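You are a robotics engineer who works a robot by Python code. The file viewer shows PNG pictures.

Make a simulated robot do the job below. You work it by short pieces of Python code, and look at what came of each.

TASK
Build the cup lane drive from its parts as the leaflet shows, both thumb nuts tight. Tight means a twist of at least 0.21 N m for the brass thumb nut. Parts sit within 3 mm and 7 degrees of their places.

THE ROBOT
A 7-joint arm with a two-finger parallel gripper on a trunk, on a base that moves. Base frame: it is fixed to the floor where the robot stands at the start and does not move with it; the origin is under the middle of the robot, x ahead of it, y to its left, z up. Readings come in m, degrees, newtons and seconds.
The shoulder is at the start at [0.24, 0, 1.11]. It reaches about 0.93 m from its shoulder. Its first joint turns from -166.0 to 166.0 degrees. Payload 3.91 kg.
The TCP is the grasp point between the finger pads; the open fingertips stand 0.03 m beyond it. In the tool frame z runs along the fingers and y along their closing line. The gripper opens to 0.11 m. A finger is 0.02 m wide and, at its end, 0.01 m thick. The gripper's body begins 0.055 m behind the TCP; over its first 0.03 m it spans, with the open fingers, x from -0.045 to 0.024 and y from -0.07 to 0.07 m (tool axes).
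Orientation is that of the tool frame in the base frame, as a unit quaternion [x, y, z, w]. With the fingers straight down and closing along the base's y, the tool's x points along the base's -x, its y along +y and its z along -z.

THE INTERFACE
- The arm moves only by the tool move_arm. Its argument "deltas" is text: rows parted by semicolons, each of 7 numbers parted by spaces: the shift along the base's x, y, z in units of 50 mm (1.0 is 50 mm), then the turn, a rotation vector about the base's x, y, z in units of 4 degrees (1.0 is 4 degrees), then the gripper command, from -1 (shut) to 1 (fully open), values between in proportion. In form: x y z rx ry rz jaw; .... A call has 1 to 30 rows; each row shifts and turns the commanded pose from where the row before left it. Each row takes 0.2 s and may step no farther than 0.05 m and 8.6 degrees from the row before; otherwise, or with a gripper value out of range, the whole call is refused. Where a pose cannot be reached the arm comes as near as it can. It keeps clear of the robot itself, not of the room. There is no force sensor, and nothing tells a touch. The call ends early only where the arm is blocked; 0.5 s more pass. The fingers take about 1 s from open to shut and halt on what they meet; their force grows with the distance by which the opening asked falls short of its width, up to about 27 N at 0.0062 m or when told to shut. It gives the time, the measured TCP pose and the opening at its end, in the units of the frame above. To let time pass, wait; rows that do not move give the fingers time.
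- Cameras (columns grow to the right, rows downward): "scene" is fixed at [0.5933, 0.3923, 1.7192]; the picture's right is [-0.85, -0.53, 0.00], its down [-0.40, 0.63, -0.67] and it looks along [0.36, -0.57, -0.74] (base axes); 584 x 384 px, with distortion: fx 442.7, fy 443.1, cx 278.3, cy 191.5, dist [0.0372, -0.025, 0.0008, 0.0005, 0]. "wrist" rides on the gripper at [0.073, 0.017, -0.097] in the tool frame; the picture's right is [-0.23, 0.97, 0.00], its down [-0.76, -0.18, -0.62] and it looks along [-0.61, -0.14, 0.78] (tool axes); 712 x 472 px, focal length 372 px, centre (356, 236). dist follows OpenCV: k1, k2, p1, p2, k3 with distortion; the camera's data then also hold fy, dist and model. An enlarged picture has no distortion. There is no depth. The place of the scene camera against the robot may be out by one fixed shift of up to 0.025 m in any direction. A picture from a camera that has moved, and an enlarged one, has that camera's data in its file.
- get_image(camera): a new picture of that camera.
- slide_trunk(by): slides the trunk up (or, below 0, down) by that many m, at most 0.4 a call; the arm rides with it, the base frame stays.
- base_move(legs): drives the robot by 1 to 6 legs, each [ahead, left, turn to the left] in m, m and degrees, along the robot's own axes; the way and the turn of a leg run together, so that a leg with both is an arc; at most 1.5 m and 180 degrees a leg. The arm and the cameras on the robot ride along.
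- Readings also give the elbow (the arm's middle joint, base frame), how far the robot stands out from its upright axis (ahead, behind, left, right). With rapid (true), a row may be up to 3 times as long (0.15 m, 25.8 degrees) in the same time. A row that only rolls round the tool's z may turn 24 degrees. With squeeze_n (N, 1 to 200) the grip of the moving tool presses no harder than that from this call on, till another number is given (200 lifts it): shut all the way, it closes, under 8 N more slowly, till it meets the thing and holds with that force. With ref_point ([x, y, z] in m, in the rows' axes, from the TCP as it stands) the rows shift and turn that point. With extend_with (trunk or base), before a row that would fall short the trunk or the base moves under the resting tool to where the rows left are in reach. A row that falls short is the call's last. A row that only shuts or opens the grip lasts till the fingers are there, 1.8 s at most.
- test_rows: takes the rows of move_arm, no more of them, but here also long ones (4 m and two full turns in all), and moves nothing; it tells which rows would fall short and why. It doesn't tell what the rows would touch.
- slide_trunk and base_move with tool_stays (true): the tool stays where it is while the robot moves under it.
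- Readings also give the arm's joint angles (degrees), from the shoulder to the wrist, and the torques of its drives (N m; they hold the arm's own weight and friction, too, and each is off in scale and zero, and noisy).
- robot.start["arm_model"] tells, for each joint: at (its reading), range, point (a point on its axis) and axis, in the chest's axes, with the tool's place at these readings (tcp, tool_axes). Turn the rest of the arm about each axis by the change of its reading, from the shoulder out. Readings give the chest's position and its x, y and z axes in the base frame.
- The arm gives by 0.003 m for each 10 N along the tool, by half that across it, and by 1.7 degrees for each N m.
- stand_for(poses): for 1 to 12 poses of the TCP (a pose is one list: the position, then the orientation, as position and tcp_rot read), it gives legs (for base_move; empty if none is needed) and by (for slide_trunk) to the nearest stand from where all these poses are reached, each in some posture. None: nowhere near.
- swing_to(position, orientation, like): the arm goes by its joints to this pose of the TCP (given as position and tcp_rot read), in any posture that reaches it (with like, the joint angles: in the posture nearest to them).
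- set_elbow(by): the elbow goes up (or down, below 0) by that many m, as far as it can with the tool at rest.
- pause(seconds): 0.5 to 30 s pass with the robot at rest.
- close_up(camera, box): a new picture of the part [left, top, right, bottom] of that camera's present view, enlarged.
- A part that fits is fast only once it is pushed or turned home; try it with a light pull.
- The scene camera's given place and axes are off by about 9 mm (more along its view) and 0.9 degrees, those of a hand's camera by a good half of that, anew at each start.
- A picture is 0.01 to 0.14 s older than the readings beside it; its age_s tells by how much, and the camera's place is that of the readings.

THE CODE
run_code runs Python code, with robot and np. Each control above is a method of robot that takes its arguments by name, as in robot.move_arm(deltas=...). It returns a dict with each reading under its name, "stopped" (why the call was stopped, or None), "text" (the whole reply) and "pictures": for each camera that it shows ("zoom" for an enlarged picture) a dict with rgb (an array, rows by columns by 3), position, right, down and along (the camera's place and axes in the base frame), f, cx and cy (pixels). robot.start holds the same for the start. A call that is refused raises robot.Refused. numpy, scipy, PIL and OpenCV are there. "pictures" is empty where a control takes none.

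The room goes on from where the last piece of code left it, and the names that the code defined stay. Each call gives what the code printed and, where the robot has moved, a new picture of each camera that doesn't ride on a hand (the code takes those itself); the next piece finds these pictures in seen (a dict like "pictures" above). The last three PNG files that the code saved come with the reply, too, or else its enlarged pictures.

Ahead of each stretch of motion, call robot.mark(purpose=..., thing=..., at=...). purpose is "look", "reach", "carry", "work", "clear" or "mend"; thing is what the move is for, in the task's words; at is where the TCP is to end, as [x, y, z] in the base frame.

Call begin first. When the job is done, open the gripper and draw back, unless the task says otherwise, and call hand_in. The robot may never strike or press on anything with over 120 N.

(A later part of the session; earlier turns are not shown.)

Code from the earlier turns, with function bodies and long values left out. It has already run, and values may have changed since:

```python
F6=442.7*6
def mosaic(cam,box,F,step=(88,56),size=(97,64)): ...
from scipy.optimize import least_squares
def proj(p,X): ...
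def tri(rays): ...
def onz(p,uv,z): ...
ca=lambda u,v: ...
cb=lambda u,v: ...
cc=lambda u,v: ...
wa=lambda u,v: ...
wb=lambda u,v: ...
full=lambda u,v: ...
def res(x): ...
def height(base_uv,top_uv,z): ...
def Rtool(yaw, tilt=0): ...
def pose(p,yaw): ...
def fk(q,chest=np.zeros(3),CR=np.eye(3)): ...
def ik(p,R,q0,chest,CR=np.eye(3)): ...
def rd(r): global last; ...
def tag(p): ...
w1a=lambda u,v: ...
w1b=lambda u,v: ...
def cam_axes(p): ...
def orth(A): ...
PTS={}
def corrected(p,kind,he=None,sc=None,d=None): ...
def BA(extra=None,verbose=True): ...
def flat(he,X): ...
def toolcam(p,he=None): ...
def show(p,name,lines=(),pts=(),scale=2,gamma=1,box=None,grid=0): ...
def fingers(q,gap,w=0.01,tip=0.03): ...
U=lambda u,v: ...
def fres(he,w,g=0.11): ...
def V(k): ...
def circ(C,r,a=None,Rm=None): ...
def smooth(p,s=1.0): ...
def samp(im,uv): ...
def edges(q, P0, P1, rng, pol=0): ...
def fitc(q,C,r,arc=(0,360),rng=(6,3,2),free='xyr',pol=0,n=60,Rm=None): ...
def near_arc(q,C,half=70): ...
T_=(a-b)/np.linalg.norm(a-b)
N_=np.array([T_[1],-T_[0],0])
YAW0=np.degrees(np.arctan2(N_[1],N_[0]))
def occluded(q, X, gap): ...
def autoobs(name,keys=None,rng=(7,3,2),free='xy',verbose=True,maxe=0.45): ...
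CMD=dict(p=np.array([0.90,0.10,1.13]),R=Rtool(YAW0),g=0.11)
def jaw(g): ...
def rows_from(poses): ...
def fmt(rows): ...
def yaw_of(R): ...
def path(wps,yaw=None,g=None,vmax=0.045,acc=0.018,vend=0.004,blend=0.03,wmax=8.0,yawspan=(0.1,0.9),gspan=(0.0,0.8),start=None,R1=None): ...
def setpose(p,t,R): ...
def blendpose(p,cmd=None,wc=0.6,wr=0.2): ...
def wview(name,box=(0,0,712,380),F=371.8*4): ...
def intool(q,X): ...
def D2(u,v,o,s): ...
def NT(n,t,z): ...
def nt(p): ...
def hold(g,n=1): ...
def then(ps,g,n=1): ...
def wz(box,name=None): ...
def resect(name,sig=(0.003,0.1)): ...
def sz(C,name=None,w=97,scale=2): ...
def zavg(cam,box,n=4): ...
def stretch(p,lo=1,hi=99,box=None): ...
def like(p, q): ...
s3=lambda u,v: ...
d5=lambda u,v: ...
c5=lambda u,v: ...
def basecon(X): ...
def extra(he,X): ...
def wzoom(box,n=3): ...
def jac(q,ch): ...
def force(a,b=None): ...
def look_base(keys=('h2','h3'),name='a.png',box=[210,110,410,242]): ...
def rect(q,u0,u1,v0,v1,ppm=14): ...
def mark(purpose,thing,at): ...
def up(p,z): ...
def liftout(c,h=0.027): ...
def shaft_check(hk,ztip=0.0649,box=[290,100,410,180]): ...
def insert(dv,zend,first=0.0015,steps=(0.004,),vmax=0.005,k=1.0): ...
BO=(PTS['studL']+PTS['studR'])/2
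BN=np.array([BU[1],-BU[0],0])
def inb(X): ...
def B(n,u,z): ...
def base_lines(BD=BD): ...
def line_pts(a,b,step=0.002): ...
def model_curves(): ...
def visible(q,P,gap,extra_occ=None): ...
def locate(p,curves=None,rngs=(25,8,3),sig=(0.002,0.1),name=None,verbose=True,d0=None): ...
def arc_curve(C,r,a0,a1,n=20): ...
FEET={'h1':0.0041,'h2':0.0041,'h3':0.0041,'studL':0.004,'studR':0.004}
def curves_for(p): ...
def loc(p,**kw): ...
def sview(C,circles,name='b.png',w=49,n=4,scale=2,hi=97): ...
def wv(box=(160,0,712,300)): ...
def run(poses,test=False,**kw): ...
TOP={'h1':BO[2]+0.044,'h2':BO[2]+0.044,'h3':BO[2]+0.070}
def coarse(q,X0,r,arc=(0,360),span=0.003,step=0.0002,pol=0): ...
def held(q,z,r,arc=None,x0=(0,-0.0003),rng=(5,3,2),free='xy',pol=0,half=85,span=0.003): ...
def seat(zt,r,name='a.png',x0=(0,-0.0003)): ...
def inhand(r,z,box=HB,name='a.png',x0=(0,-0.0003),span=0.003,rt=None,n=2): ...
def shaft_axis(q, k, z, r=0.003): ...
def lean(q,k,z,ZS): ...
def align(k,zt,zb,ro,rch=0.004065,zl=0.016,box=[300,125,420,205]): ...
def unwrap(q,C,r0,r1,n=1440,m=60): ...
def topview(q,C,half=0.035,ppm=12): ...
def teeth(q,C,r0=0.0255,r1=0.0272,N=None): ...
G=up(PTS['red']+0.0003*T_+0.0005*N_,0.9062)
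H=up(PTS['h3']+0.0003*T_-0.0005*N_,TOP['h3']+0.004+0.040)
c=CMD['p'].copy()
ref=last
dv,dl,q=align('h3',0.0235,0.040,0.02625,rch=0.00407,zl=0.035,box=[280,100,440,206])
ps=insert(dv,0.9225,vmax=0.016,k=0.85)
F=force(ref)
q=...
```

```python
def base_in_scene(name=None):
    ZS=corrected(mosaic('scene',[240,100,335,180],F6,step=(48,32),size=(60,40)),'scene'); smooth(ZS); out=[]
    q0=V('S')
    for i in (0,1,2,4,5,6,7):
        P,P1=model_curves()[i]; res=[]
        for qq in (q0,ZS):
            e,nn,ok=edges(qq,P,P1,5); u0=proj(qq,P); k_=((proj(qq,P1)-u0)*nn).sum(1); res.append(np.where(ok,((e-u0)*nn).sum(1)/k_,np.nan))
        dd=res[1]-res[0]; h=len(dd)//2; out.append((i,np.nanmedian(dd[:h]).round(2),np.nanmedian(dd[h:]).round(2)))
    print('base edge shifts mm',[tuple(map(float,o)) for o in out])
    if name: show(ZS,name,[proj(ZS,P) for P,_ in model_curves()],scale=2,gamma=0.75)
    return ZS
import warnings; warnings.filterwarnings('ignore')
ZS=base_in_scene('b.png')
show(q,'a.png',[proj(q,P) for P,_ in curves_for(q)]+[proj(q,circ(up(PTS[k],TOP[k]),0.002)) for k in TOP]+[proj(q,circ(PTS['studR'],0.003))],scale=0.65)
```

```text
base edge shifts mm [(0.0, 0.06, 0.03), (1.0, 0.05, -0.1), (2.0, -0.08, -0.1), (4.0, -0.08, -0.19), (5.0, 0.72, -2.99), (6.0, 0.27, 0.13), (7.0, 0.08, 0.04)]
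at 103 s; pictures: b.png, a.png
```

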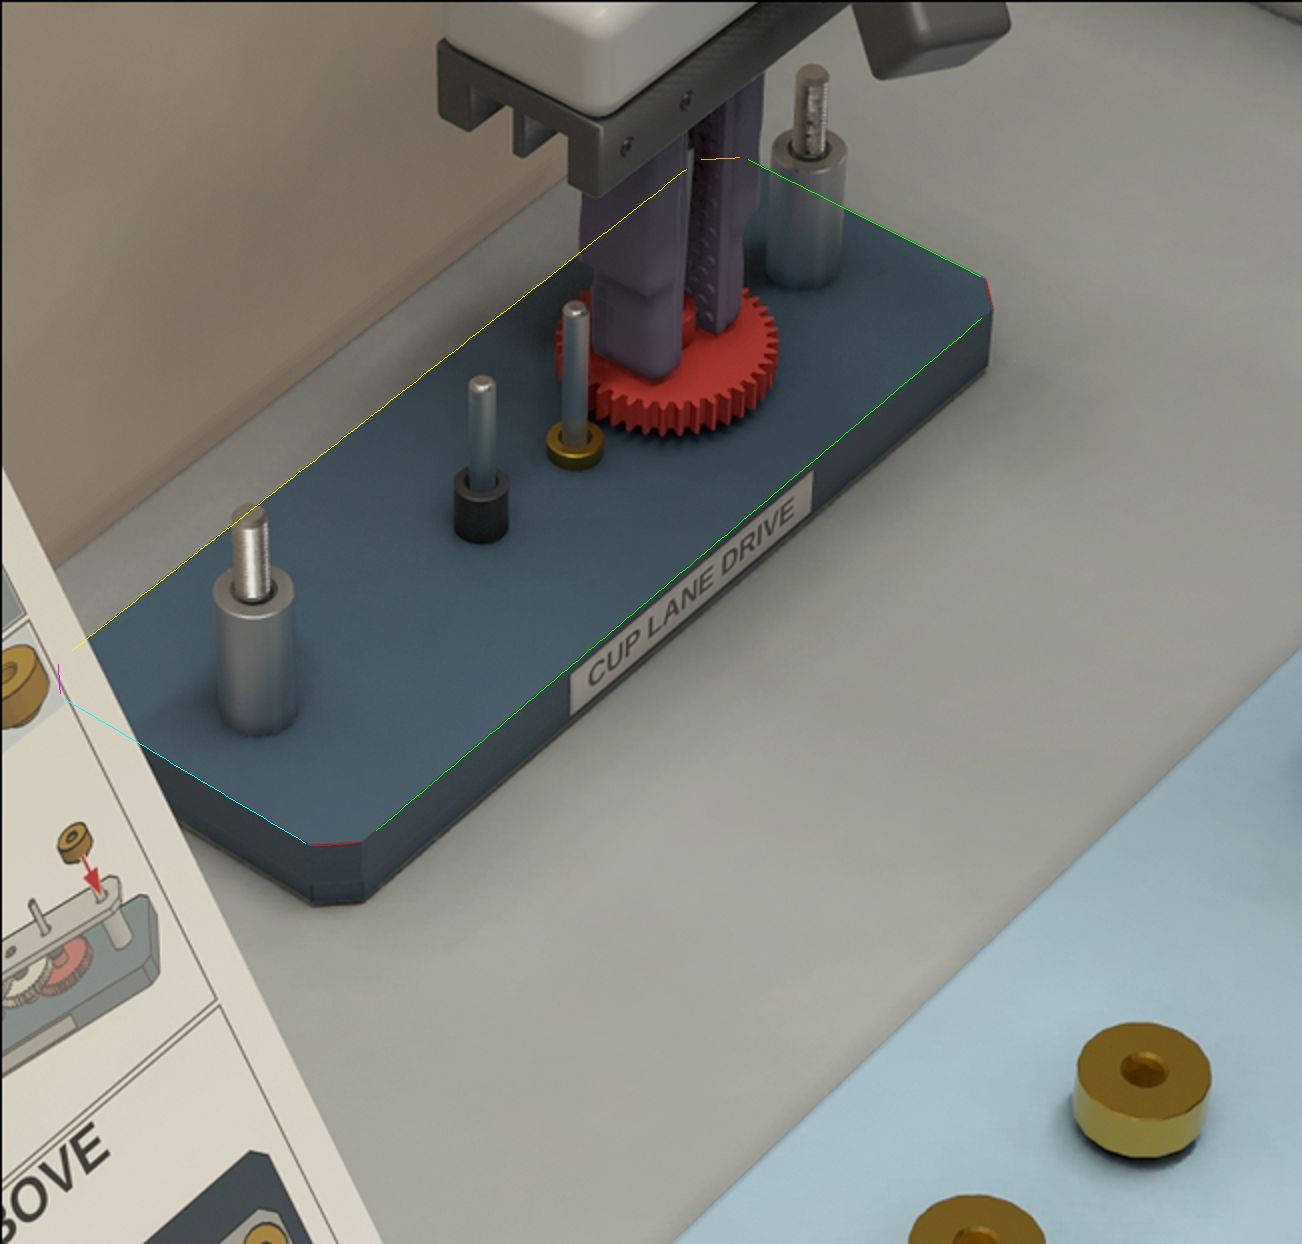

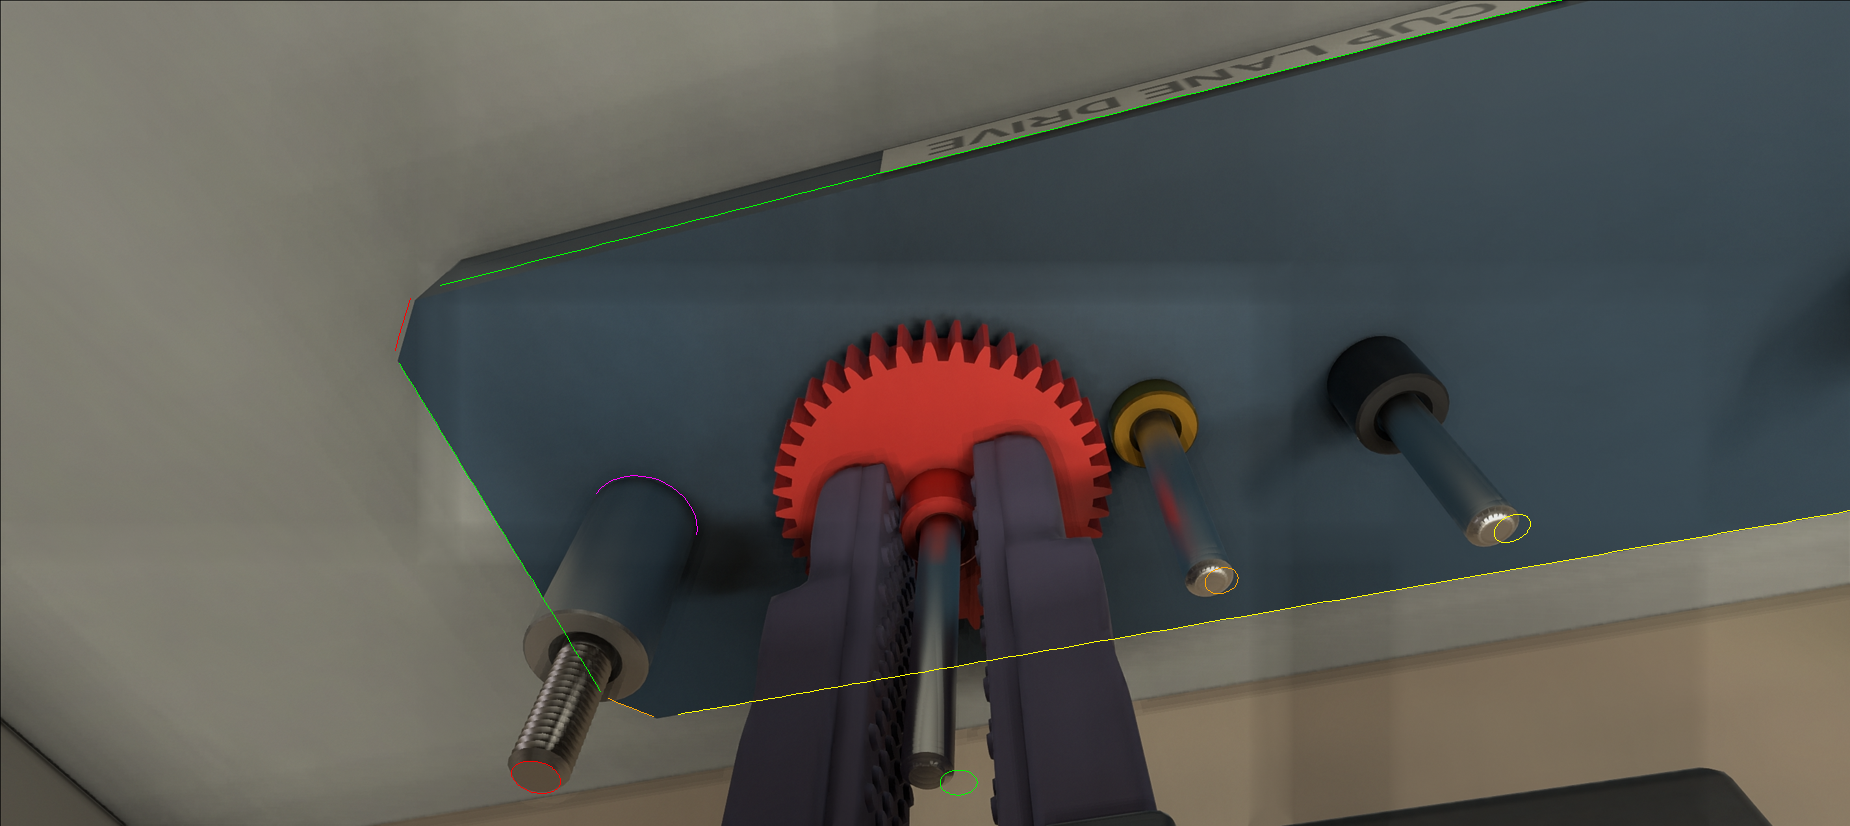

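```python
# calibrate the label's top edge from a good earlier view
q5=V('W5'); P=np.array([B(-0.0451,u,-0.0013) for u in np.linspace(-0.04,0.04,30)])
e,nn,ok=edges(q5,P,P-[0,0,0.001],5,pol=1); u0=proj(q5,P); k_=((proj(q5,P-[0,0,0.001])-u0)*nn).sum(1); dz=np.median((((e-u0)*nn).sum(1)/k_)[ok]); print('label edge',-1.3-dz,ok.sum())
LABZ=-0.0013-dz/1000
EXTRA=[]
def curves_for(p):
    cs=model_curves()[1:]
    for a,b,z in((-0.116,-0.048,0),(0.048,0.116,0),(-0.04,0.04,LABZ)):
        P=line_pts(B(-0.045-(0.0001 if z else 0),a,z),B(-0.045-(0.0001 if z else 0),b,z),0.003); cs.append((P,P-BN*0.001))
    for k,r in FEET.items():
        C=up(PTS[k],BO[2]+0.0003); a0,a1=near_arc(p,C,80); cs.append(arc_curve(C,r,a0,a1,12))
    for k in STUDS:
        C=PTS[k]; a0,a1=near_arc(p,C,80); cs.append(arc_curve(C,0.003,a0+180,a1+180,14))
    return cs+EXTRA
STUDS=['studL','studR']
q=loc(q if 'raw' not in q else dict(q,**{k:v for k,v in zip(('position','right','down','along'),(lambda pp:(pp['position'],pp['right'],pp['down'],pp['along']))(blendpose(dict(q),(CMD['p'],CMD['R']))))}))
print(inb(q['t']+q['Rt']@np.array([-0.00095,-0.00037,0.0235]))*1000)
c=CMD['p'].copy()
mark('clear','red gear',up(c,0.99))
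run(hold(0.020))
Y=YAW0+35
G=up(PTS['whiteB']+0.0007*N_,0.9066)
mark('reach','white gear',G)
ps=path([up(c,1.008),NT(0.96,-0.14,0.98),up(G,0.95),G],blend=[0.022,0.09,0.03],g=0.062,gspan=(0.2,0.7),yaw=Y,yawspan=(0.2,0.8),vend=0.003); run(ps)
p=wv((160,0,712,300)); q=corrected(p,'wrist')
zt=intool(q,PTS['whiteB'])[2]; Ct,rt=held(q,zt,0.00315,free='xyr')
show(q,'a.png',[proj(q,circ(Ct,rt)),proj(q,circ(Ct,0.02625))],scale=0.8)
```

```text
label edge -3.452519454130986 19
locate: true-cmd mm [-1.33 -0.5   0.88] rot [-0.09  0.13 -0.01] n 162 inl 154 med 0.19
[ -0.3724 -46.4395  22.1364]
t 103.8 p [1.0722, -0.456, 0.9219] q [0.071, 0.997, -0.001, -0.001] gap 0.02 stop None
  J [67.9, 87.9, -91.4, 74.3, 88.2, -88.2, 14.5] T [-0.12, 20.87, 7.67, 0.79, 0.07, 0.1, -0.02]
  err mm [-0.6 -0.9 -0.6] deg [-0.11  0.12  0.03] elbow [0.7084, -0.4586, 1.1403]
t 107.0 p [0.8485, -0.1744, 0.9069] q [-0.234, 0.972, 0.0, 0.001] gap 0.0619 stop None
  J [76.9, 86.3, -98.2, 140.5, 81.1, -87.6, 37.0] T [-0.28, 12.54, 6.79, 1.51, 0.06, 0.08, -0.07]
  err mm [-0.4 -0.2  0.3] deg [ 0.03 -0.11  0.25] elbow [0.6594, -0.4803, 1.1305]
held z 0.024144392429562157 in tool [-1.1   1.17 24.14] r 3.24 e 0.35 106
at 107 s; pictures: scene, a.png
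```

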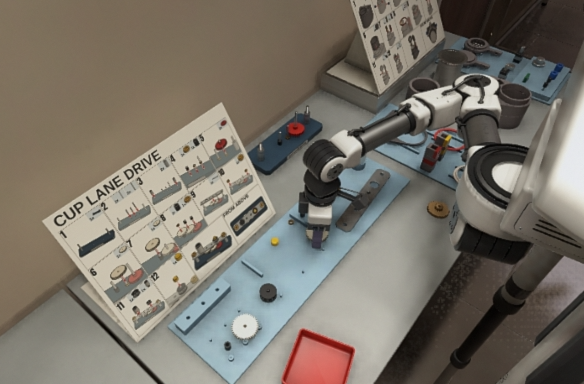

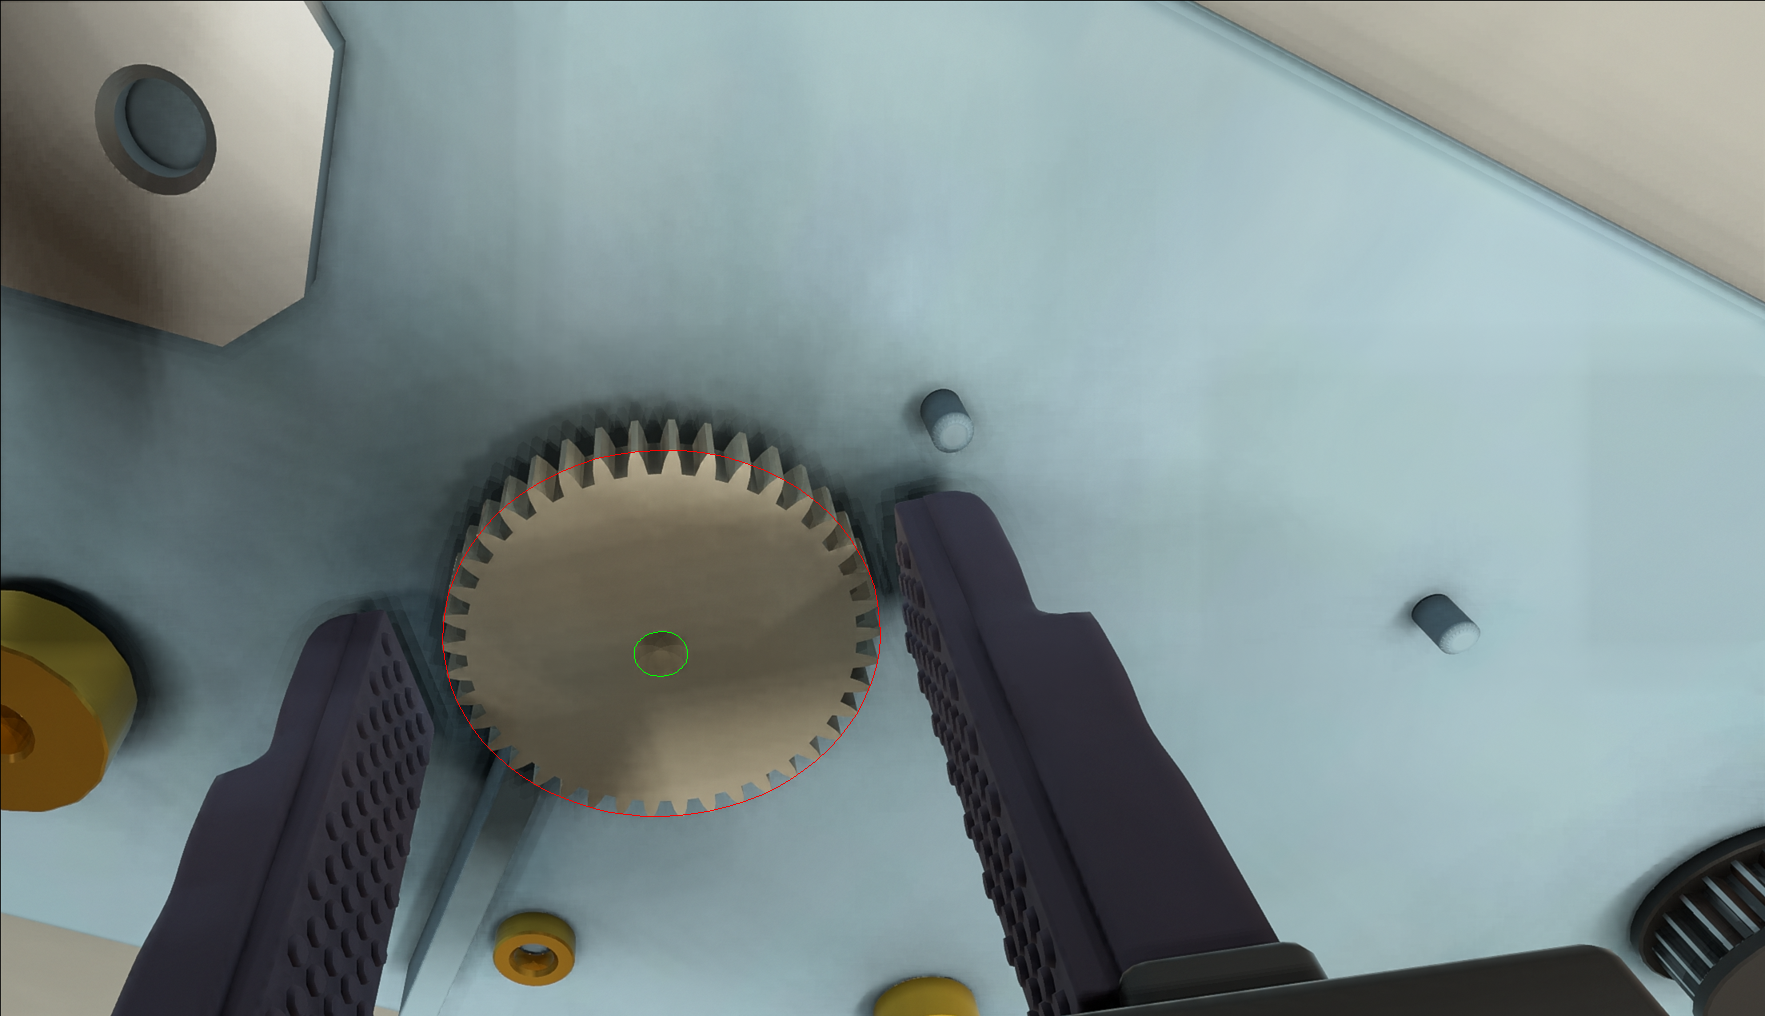

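```python
def curves_for(p):
    cs=model_curves()[1:]
    for a,b,n_,z in((-0.116,-0.048,-0.045,0),(0.048,0.116,-0.045,0),(-0.04,0.04,-0.04545,-0.0015)):
        P=line_pts(B(n_,a,z),B(n_,b,z),0.003); cs.append((P,P-BN*0.001))
    for k,r in FEET.items():
        C=up(PTS[k],BO[2]+0.0003); a0,a1=near_arc(p,C,80); cs.append(arc_curve(C,r,a0,a1,12))
    for k in STUDS:
        C=PTS[k]; a0,a1=near_arc(p,C,80); cs.append(arc_curve(C,0.003,a0+180,a1+180,14))
    return cs+EXTRA
G=CMD['p']+CMD['R'].apply([-0.0007,0.0012,0])
run(then([(G,CMD['R'],0.058)],0.0))
def gear_model(phase,N=40,m=1.25e-3):
    # flank points of involute-like teeth, with outward normals
    rp=N*m/2; rb=rp*np.cos(np.radians(20)); inv=lambda r:(lambda a:np.tan(a)-a)(np.arccos(np.minimum(rb/r,1))); cs=[]
    for k in range(N):
        a=phase+2*np.pi*k/N; aa=np.linspace(-0.12,0.12,4)*2*np.pi/N+a+np.pi/N
        cs.append(aa)
    return cs
def gear_fit(q,C,Rm=np.eye(3),N=40,rr=0.02344,name=None):
    # phase from the tooth ring, centre and depth from the tooth-root arcs
    C=np.array(C,float); a=np.linspace(0,2*np.pi,1440,endpoint=False); im=smooth(q)
    ring=np.mean([samp(im,proj(q,circ(C,r,a,Rm))) for r in (0.0245,0.025,0.0255)],0); disc=samp(im,proj(q,circ(C,0.0225,a,Rm)))
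    sig=-np.linalg.norm(ring-disc,axis=1); return -np.angle((sig*np.exp(-1j*N*a)).sum())/N
Zg=toolcam(mosaic('wrist',[240,110,480,300],371.8*5,step=(120,80),size=(142,94))); smooth(Zg); Zg['Rt']=np.eye(3); Zg['t']=np.zeros(3)
Ct,rt=held(Zg,0.024,0.0032,free='xyr')
def root_fit(q,C,ph,N=40,rr=0.02344,mask=None):
    x=np.r_[C,rr]; cs=[ph+2*np.pi*(k+0.5)/N+np.linspace(-0.012,0.012,4) for k in range(N)]
    if mask: cs=[a for a in cs if mask(a.mean())]
    for R_ in(7,3):
        es=[edges(q,circ(x[:3],rr,a),circ(x[:3],rr*1.01,a),R_) for a in cs]; e,nn,ok=[np.concatenate(z) for z in zip(*es)]; a=np.concatenate(cs)
        s=least_squares(lambda v:((proj(q,circ(v,rr,a))-e)*nn).sum(1)[ok],x[:3],x_scale=1e-4,loss='cauchy',f_scale=0.6); x[:3]=s.x
    return x[:3],np.median(np.abs(s.fun)),ok.sum()
ph=gear_fit(Zg,Ct); Cr,e,n=root_fit(Zg,Ct,ph,mask=lambda a:abs(np.cos(a))>0.45); print('phase',np.degrees(ph),'root fit',Cr*1000,e,n)
show(Zg,'a.png',[proj(Zg,circ(Cr,0.0032)),proj(Zg,circ(Cr,0.02344)),proj(Zg,circ(Cr,0.02625))],[proj(Zg,circ(Cr,0.0255,np.array([ph])))[0]],scale=1.3)
```

```text
t 108.3 p [0.8485, -0.174, 0.9068] q [-0.234, 0.972, 0.0, 0.001] gap 0.0478 stop None
  J [76.7, 86.3, -98.1, 140.5, 81.2, -87.7, 37.2] T [-0.23, 12.6, 6.74, 1.27, 0.1, 0.02, -0.04]
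  err mm [-0.5 -1.2  0.2] deg [ 0.03 -0.11  0.25] elbow [0.6599, -0.4814, 1.1324]
held z 0.024 in tool [ 0.03 -0.34 24.  ] r 3.27 e 0.2 114
phase -2.798624012177877 root fit [-0.17   -0.3813 24.3364] 0.1611808437264548 111
at 108 s; pictures: scene, a.png
```

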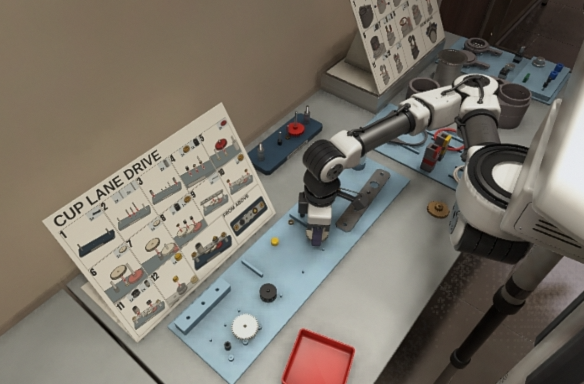

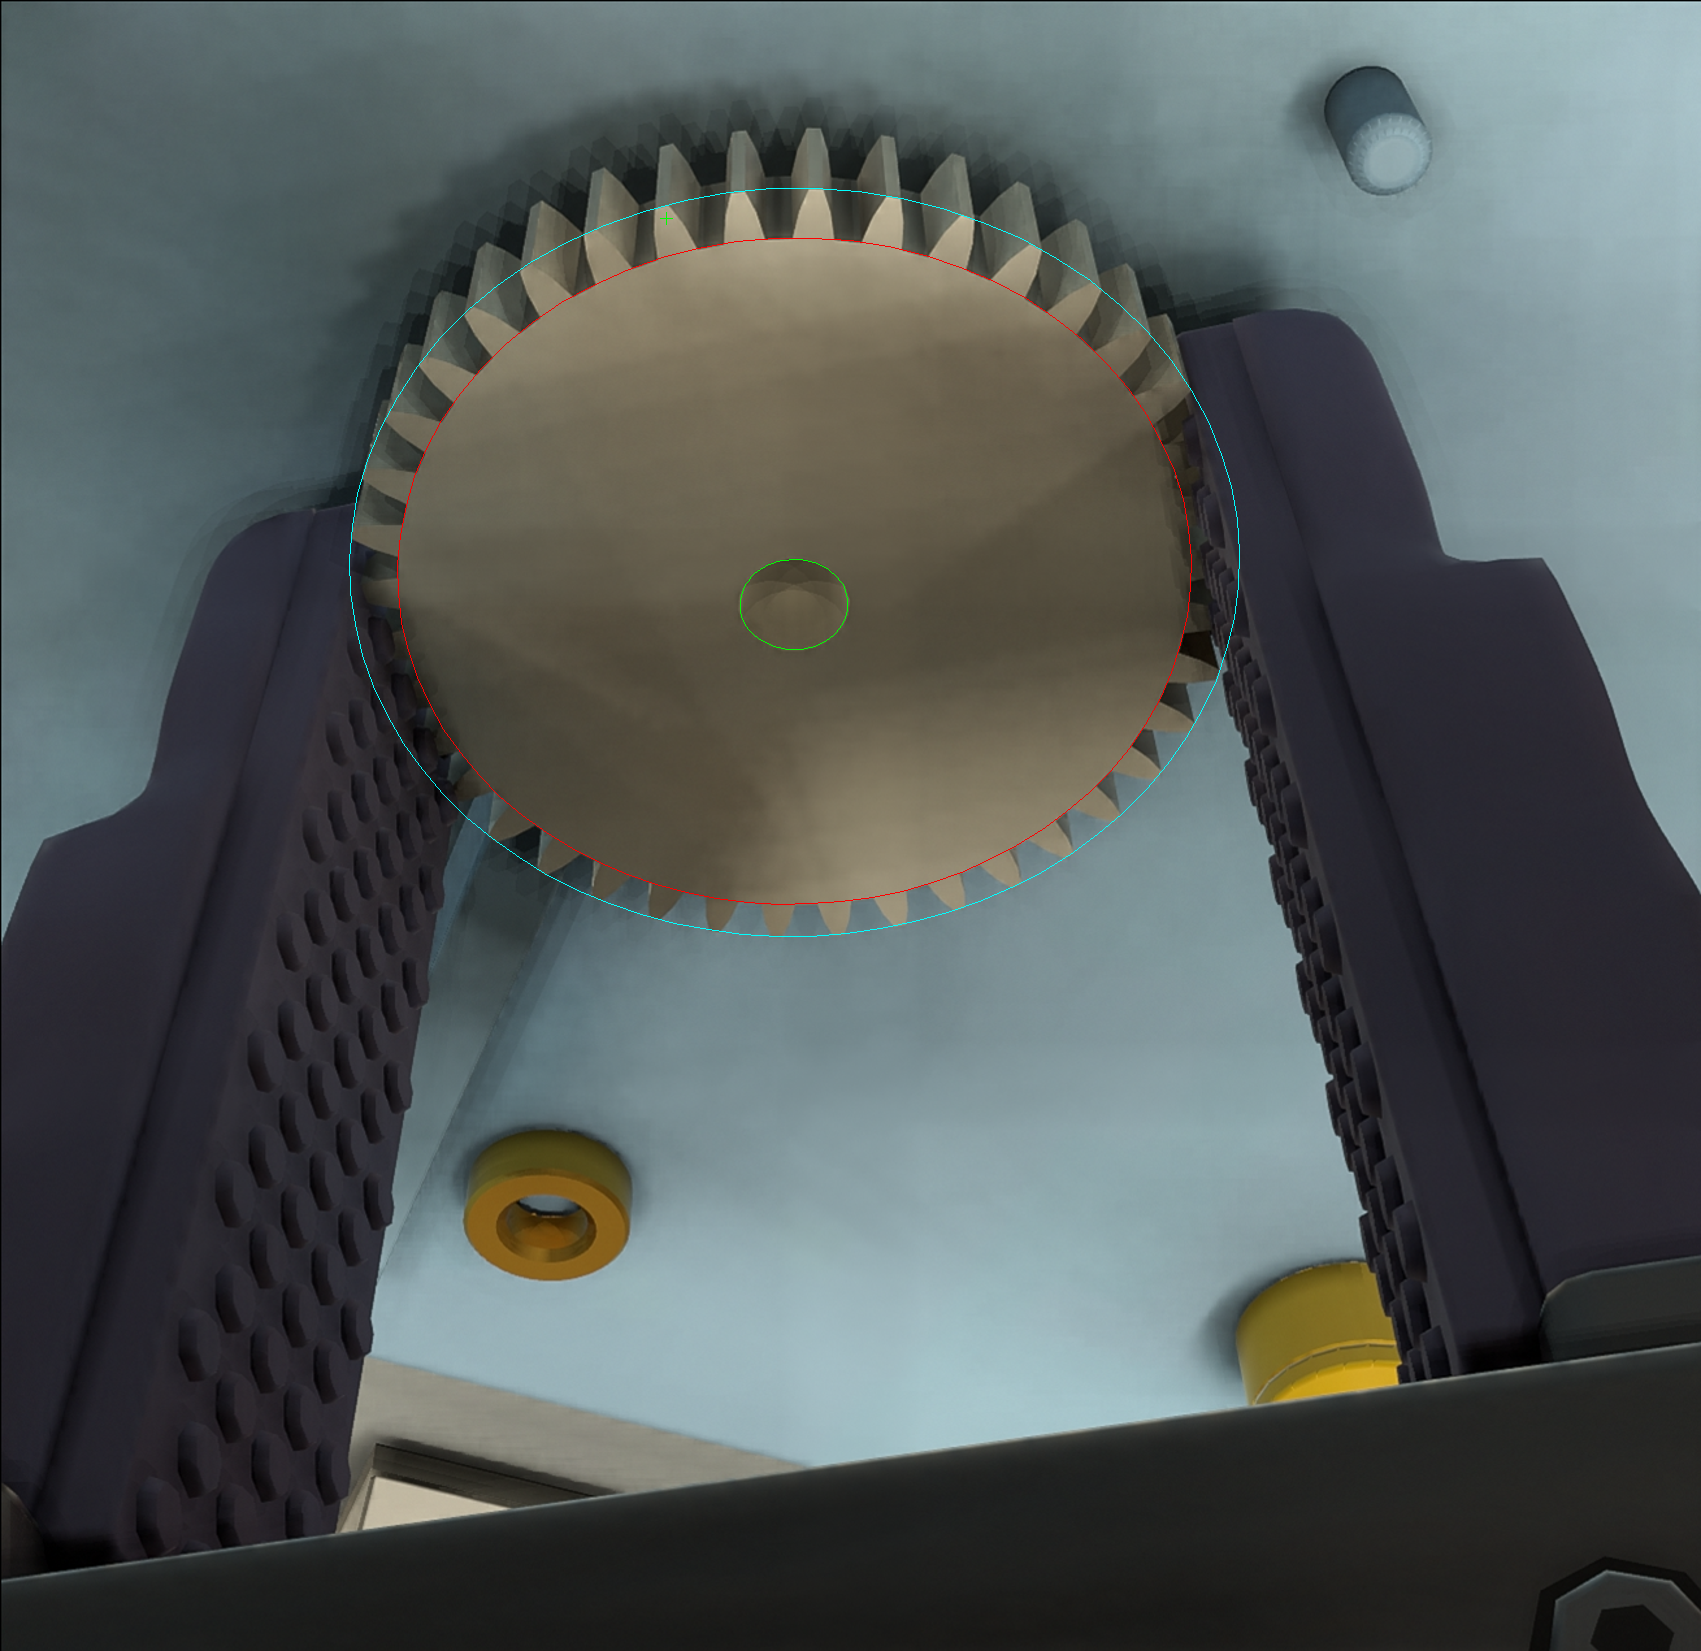

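```python
INH=Cr.copy()
Y=YAW0+50; Rn=Rtool(Y)
off=Rn.apply([INH[0],INH[1],0])
BIAS=np.array([-0.0006,0.0,0])
H=up(PTS['h2']-off-BIAS,TOP['h2']+0.004+0.0415)
mark('carry','white gear',up(H,0.924))
c=CMD['p'].copy()
ps=path([up(c,0.97),NT(0.98,-0.17,1.0),up(H,1.012),H],blend=[0.035,0.09,0.022],yaw=Y,yawspan=(0.2,0.75),vend=0.003); run(ps); ref=last
p=wv((0,0,712,400)); q=loc(p)
def gear_inhand():
    Zg=toolcam(mosaic('wrist',[240,110,480,300],371.8*5,step=(120,80),size=(142,94))); smooth(Zg); Zg['Rt']=np.eye(3); Zg['t']=np.zeros(3)
    Ct,rt=held(Zg,0.0243,0.00325,free='xyr'); ph=gear_fit(Zg,Ct); Cr,e,n=root_fit(Zg,Ct,ph,mask=lambda a:abs(np.cos(a))>0.45); print('phase',np.degrees(ph).round(2),'root fit',(Cr*1000).round(2),round(e,2),n); return Cr
INH=gear_inhand()
X=q['t']+q['Rt']@(INH+[0,0,0.0172]); dv=up(PTS['h2'],TOP['h2'])-X; print('to upright axis',dv*1000)
show(q,'a.png',[proj(q,P) for P,_ in curves_for(q)]+[proj(q,circ(up(PTS[k],TOP[k]),0.002)) for k in TOP]+[proj(q,circ(up(PTS['h2'],BO[2]+0.005),0.00675))],scale=0.65)
ZS=sview(up(PTS['h2'],TOP['h2']),[(up(PTS['h2'],TOP['h2']-0.001),0.003),(up(PTS['h2'],TOP['h2']-0.025),0.003),(X+[0,0,0.0172],0.02625)],scale=1.5)
print(shaft_axis(ZS,'h2',TOP['h2']-0.03))
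```

```text
t 111.4 p [1.076, -0.4216, 0.9668] q [-0.356, 0.934, -0.002, 0.0] gap 0.0478 stop None
  J [67.0, 89.5, -87.9, 78.5, 89.0, -91.9, -30.5] T [0.15, 21.74, 8.86, 0.86, 0.1, 0.03, -0.02]
  err mm [-1.6  0.5 -0.4] deg [-0.21 -0.08 -0.1 ] elbow [0.718, -0.4598, 1.1591]
locate: true-cmd mm [-1.   -1.07 -1.34] rot [-0.07 -0.02 -0.2 ] n 86 inl 44 med 0.92
held z 0.0243 in tool [-0.2  -0.38 24.3 ] r 3.22 e 0.14 120
phase -2.96 root fit [-0.22 -0.38 24.34] 0.14 109
to upright axis [ 0.3529  1.0899 -2.6145]
(array([0.8612, 0.5082, 0.    ]), np.float64(3.277713634408111e-05), [np.float64(-0.10151487590750008), np.float64(0.1670691485956623)])
at 111 s; pictures: scene, a.png, b.png
```

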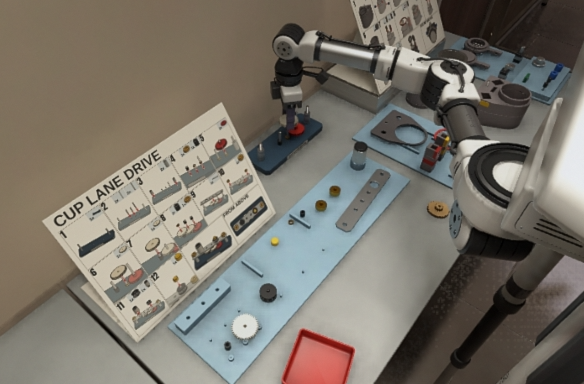

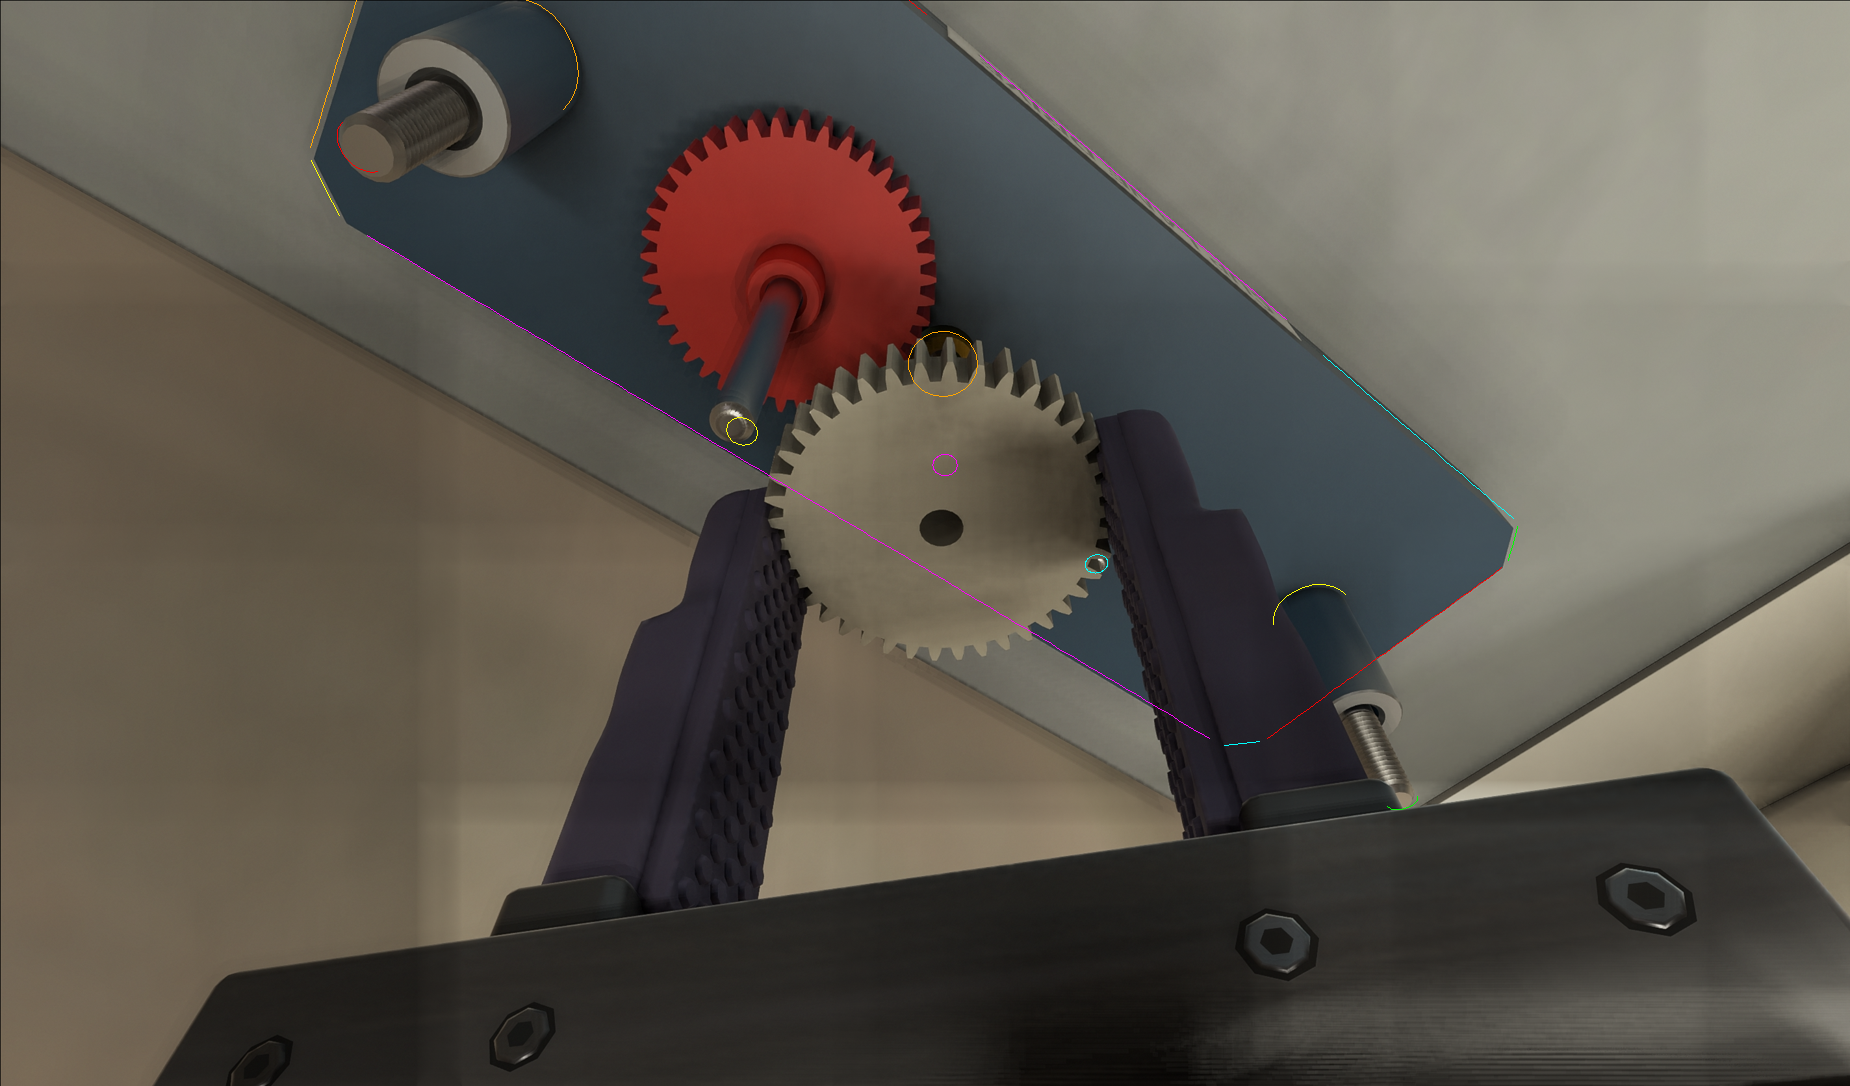

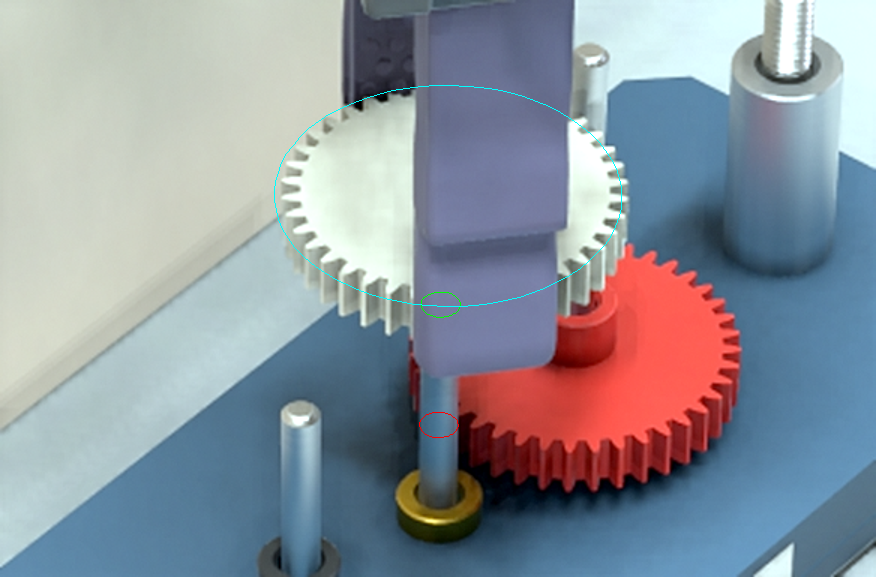

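```python
def init_pts(p,pairs,sig=(0.003,0.15)):
    X=np.array([a for a,b in pairs]); uv=np.array([b for a,b in pairs])
    s=least_squares(lambda d:np.r_[(proj(corrected(p,'wrist',d=d),X)-uv).ravel()/2,d[:3]/sig[0],d[3:]/np.radians(sig[1])],np.zeros(6),x_scale=1e-3)
    print('init',(s.x[:3]*1000).round(2),np.degrees(s.x[3:]).round(2),(2*s.fun[:-6]).round(1)); return s.x
d0=init_pts(p,[(B(0.037,-0.1248,0),d5(313,160)),(B(0.045,-0.1168,0),d5(346,223)),(B(-0.045,0.1168,0),d5(1513,527)),(B(-0.037,0.1248,0),d5(1503,567)),(PTS['studR'],d5(364,151))])
def loc2(p,d0=None,rngs=(5,2.5),front=False):
    cs=curves_for(corrected(p,'wrist'))
    if not front: cs=cs[:7]+cs[8:9]+cs[10:]
    return locate(p,cs,rngs=rngs,d0=d0)
q=loc2(p,d0)
X=q['t']+q['Rt']@(INH+[0,0,0.0172]); dv=up(PTS['h2'],TOP['h2'])-X; print('to upright axis',dv*1000)
show(q,'a.png',[proj(q,P) for P,_ in curves_for(q)]+[proj(q,circ(up(PTS[k],TOP[k]),0.002)) for k in TOP]+[proj(q,circ(up(PTS['h2'],BO[2]+0.005),0.00675))],scale=0.65)
ZS=sview(up(PTS['h2'],TOP['h2']),[(up(PTS['h2'],TOP['h2']-0.025),0.003),(X+[0,0,0.0172],0.02625),(X+[0,0,0.0172],0.02344)],scale=2.2)
```

```text
init [-1.63 -0.47 -0.34] [-0.18 -0.02 -0.1 ] [-1.1 -1.4 -1.3  0.9  0.6 -0.1 -0.7 -0.1  1.6  0.4]
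locate: true-cmd mm [-2.18 -1.04 -0.31] rot [-0.27 -0.06 -0.05] n 118 inl 113 med 0.14
to upright axis [ 1.504   1.1993 -3.6455]
at 111 s; pictures: a.png, b.png
```

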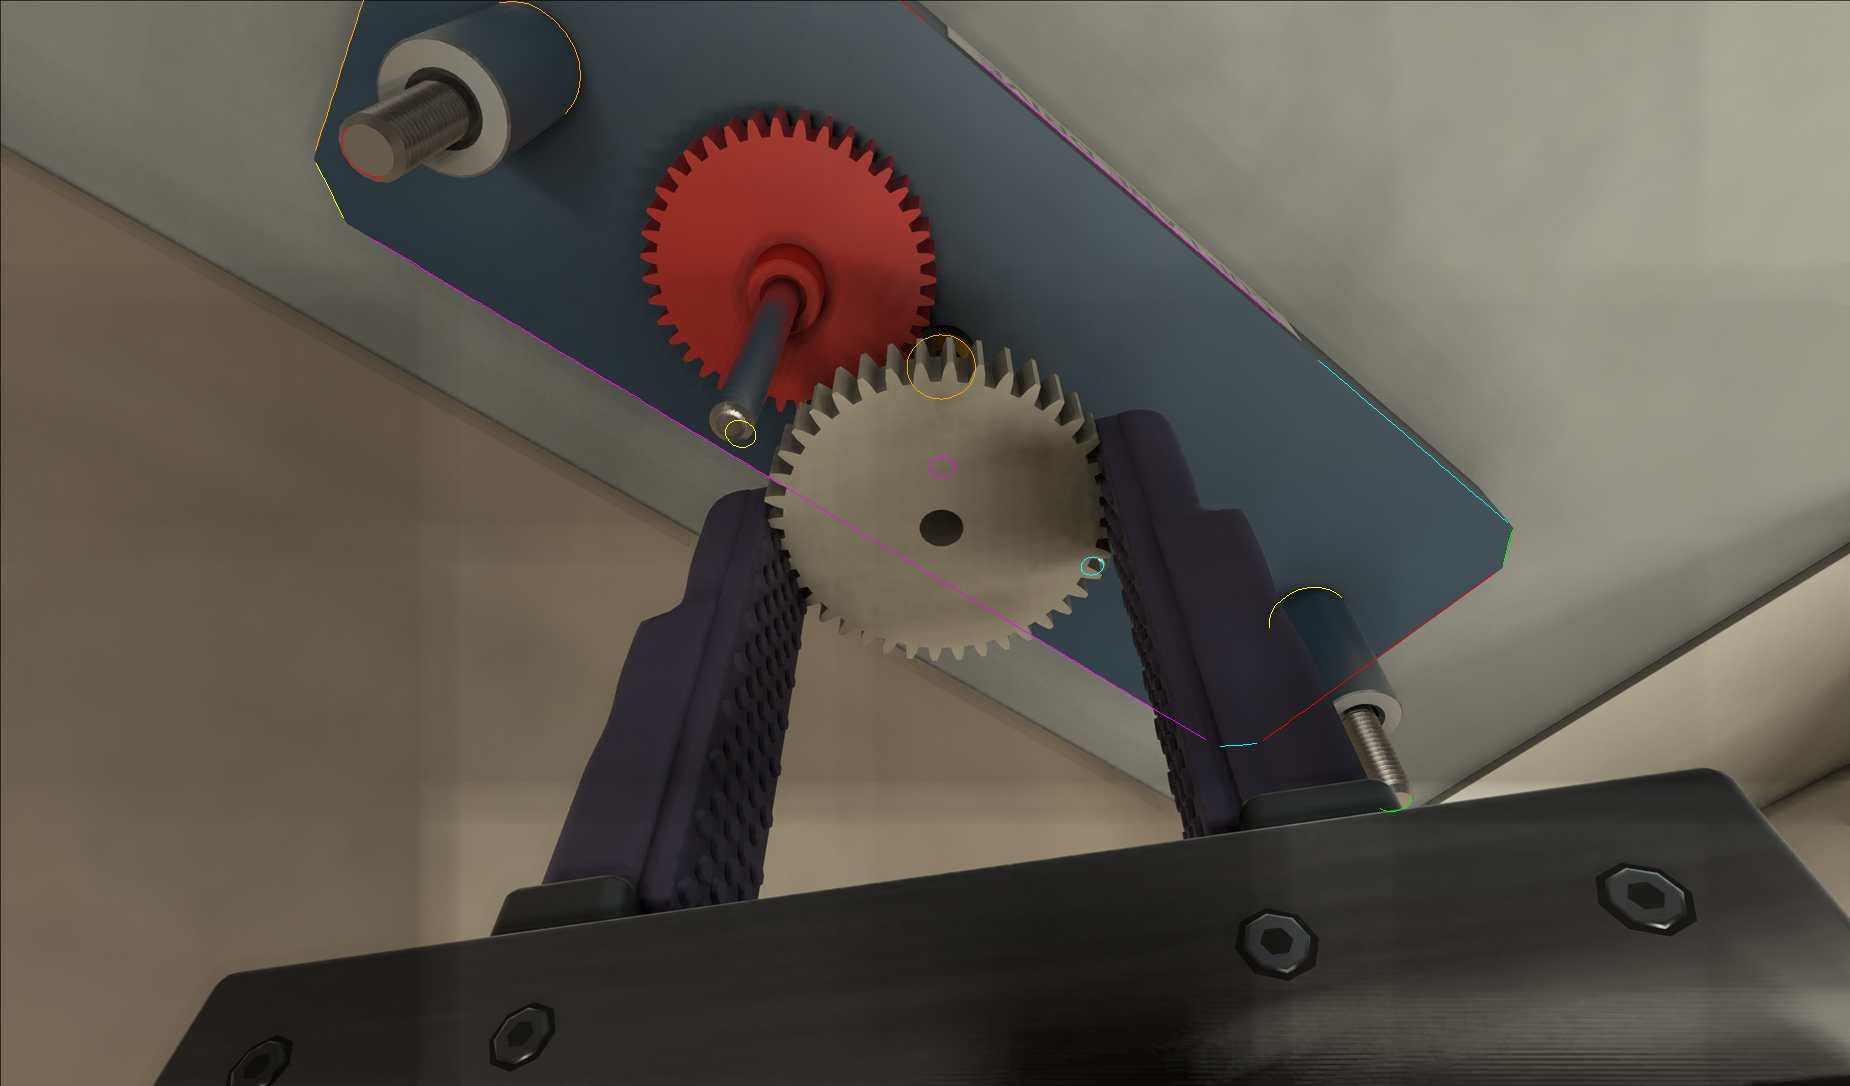

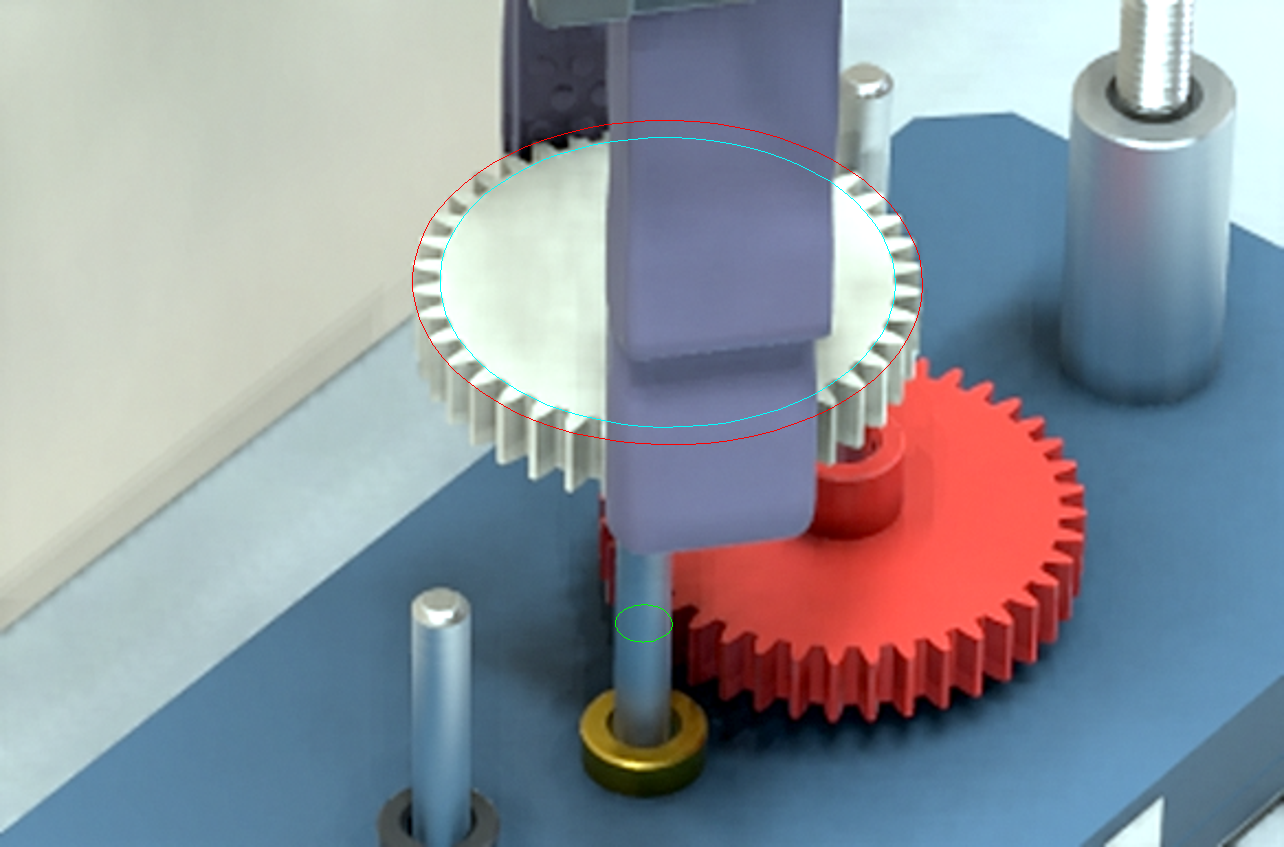

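```python
c=CMD['p']+[0.0013,0.0012,0]
run([(up(c,z),CMD['R'],0.0) for z in (0.9662,0.9645,0.962,0.959)]); F=force(ref)
if F[2]<3:
    run([(up(c,z),CMD['R'],0.0) for z in (0.953,0.943,0.936,0.9325,0.9305)]); F=force(ref)
ZS=sview(up(PTS['h2'],0.9),[],scale=1.6)
```

```text
t 112.5 p [1.079, -0.4211, 0.9587] q [-0.356, 0.934, -0.002, 0.0] gap 0.0478 stop None
  J [66.7, 88.9, -88.2, 78.1, 88.4, -91.5, -30.5] T [0.14, 21.18, 8.31, 0.8, -0.03, 0.13, -0.03]
  err mm [ 0.1 -0.2 -0.3] deg [-0.21 -0.08 -0.1 ] elbow [0.7208, -0.4563, 1.1561]
  force on hand (n,t,z) [-0.7  0.3  1.5] dT [-0.01 -0.56 -0.55 -0.06 -0.13  0.1  -0.01]
t 113.8 p [1.0782, -0.421, 0.9307] q [-0.356, 0.934, -0.002, 0.0] gap 0.0478 stop None
  J [66.6, 86.4, -89.5, 77.9, 86.2, -89.7, -30.6] T [-0.63, 21.11, 8.44, 0.68, 0.01, 0.12, -0.01]
  err mm [-0.7 -0.1  0.2] deg [-0.21 -0.08 -0.1 ] elbow [0.7159, -0.4563, 1.141]
  force on hand (n,t,z) [-0.8 -0.3  1.5] dT [-0.78 -0.63 -0.42 -0.18 -0.09  0.09  0.01]
at 114 s; pictures: scene, b.png
```

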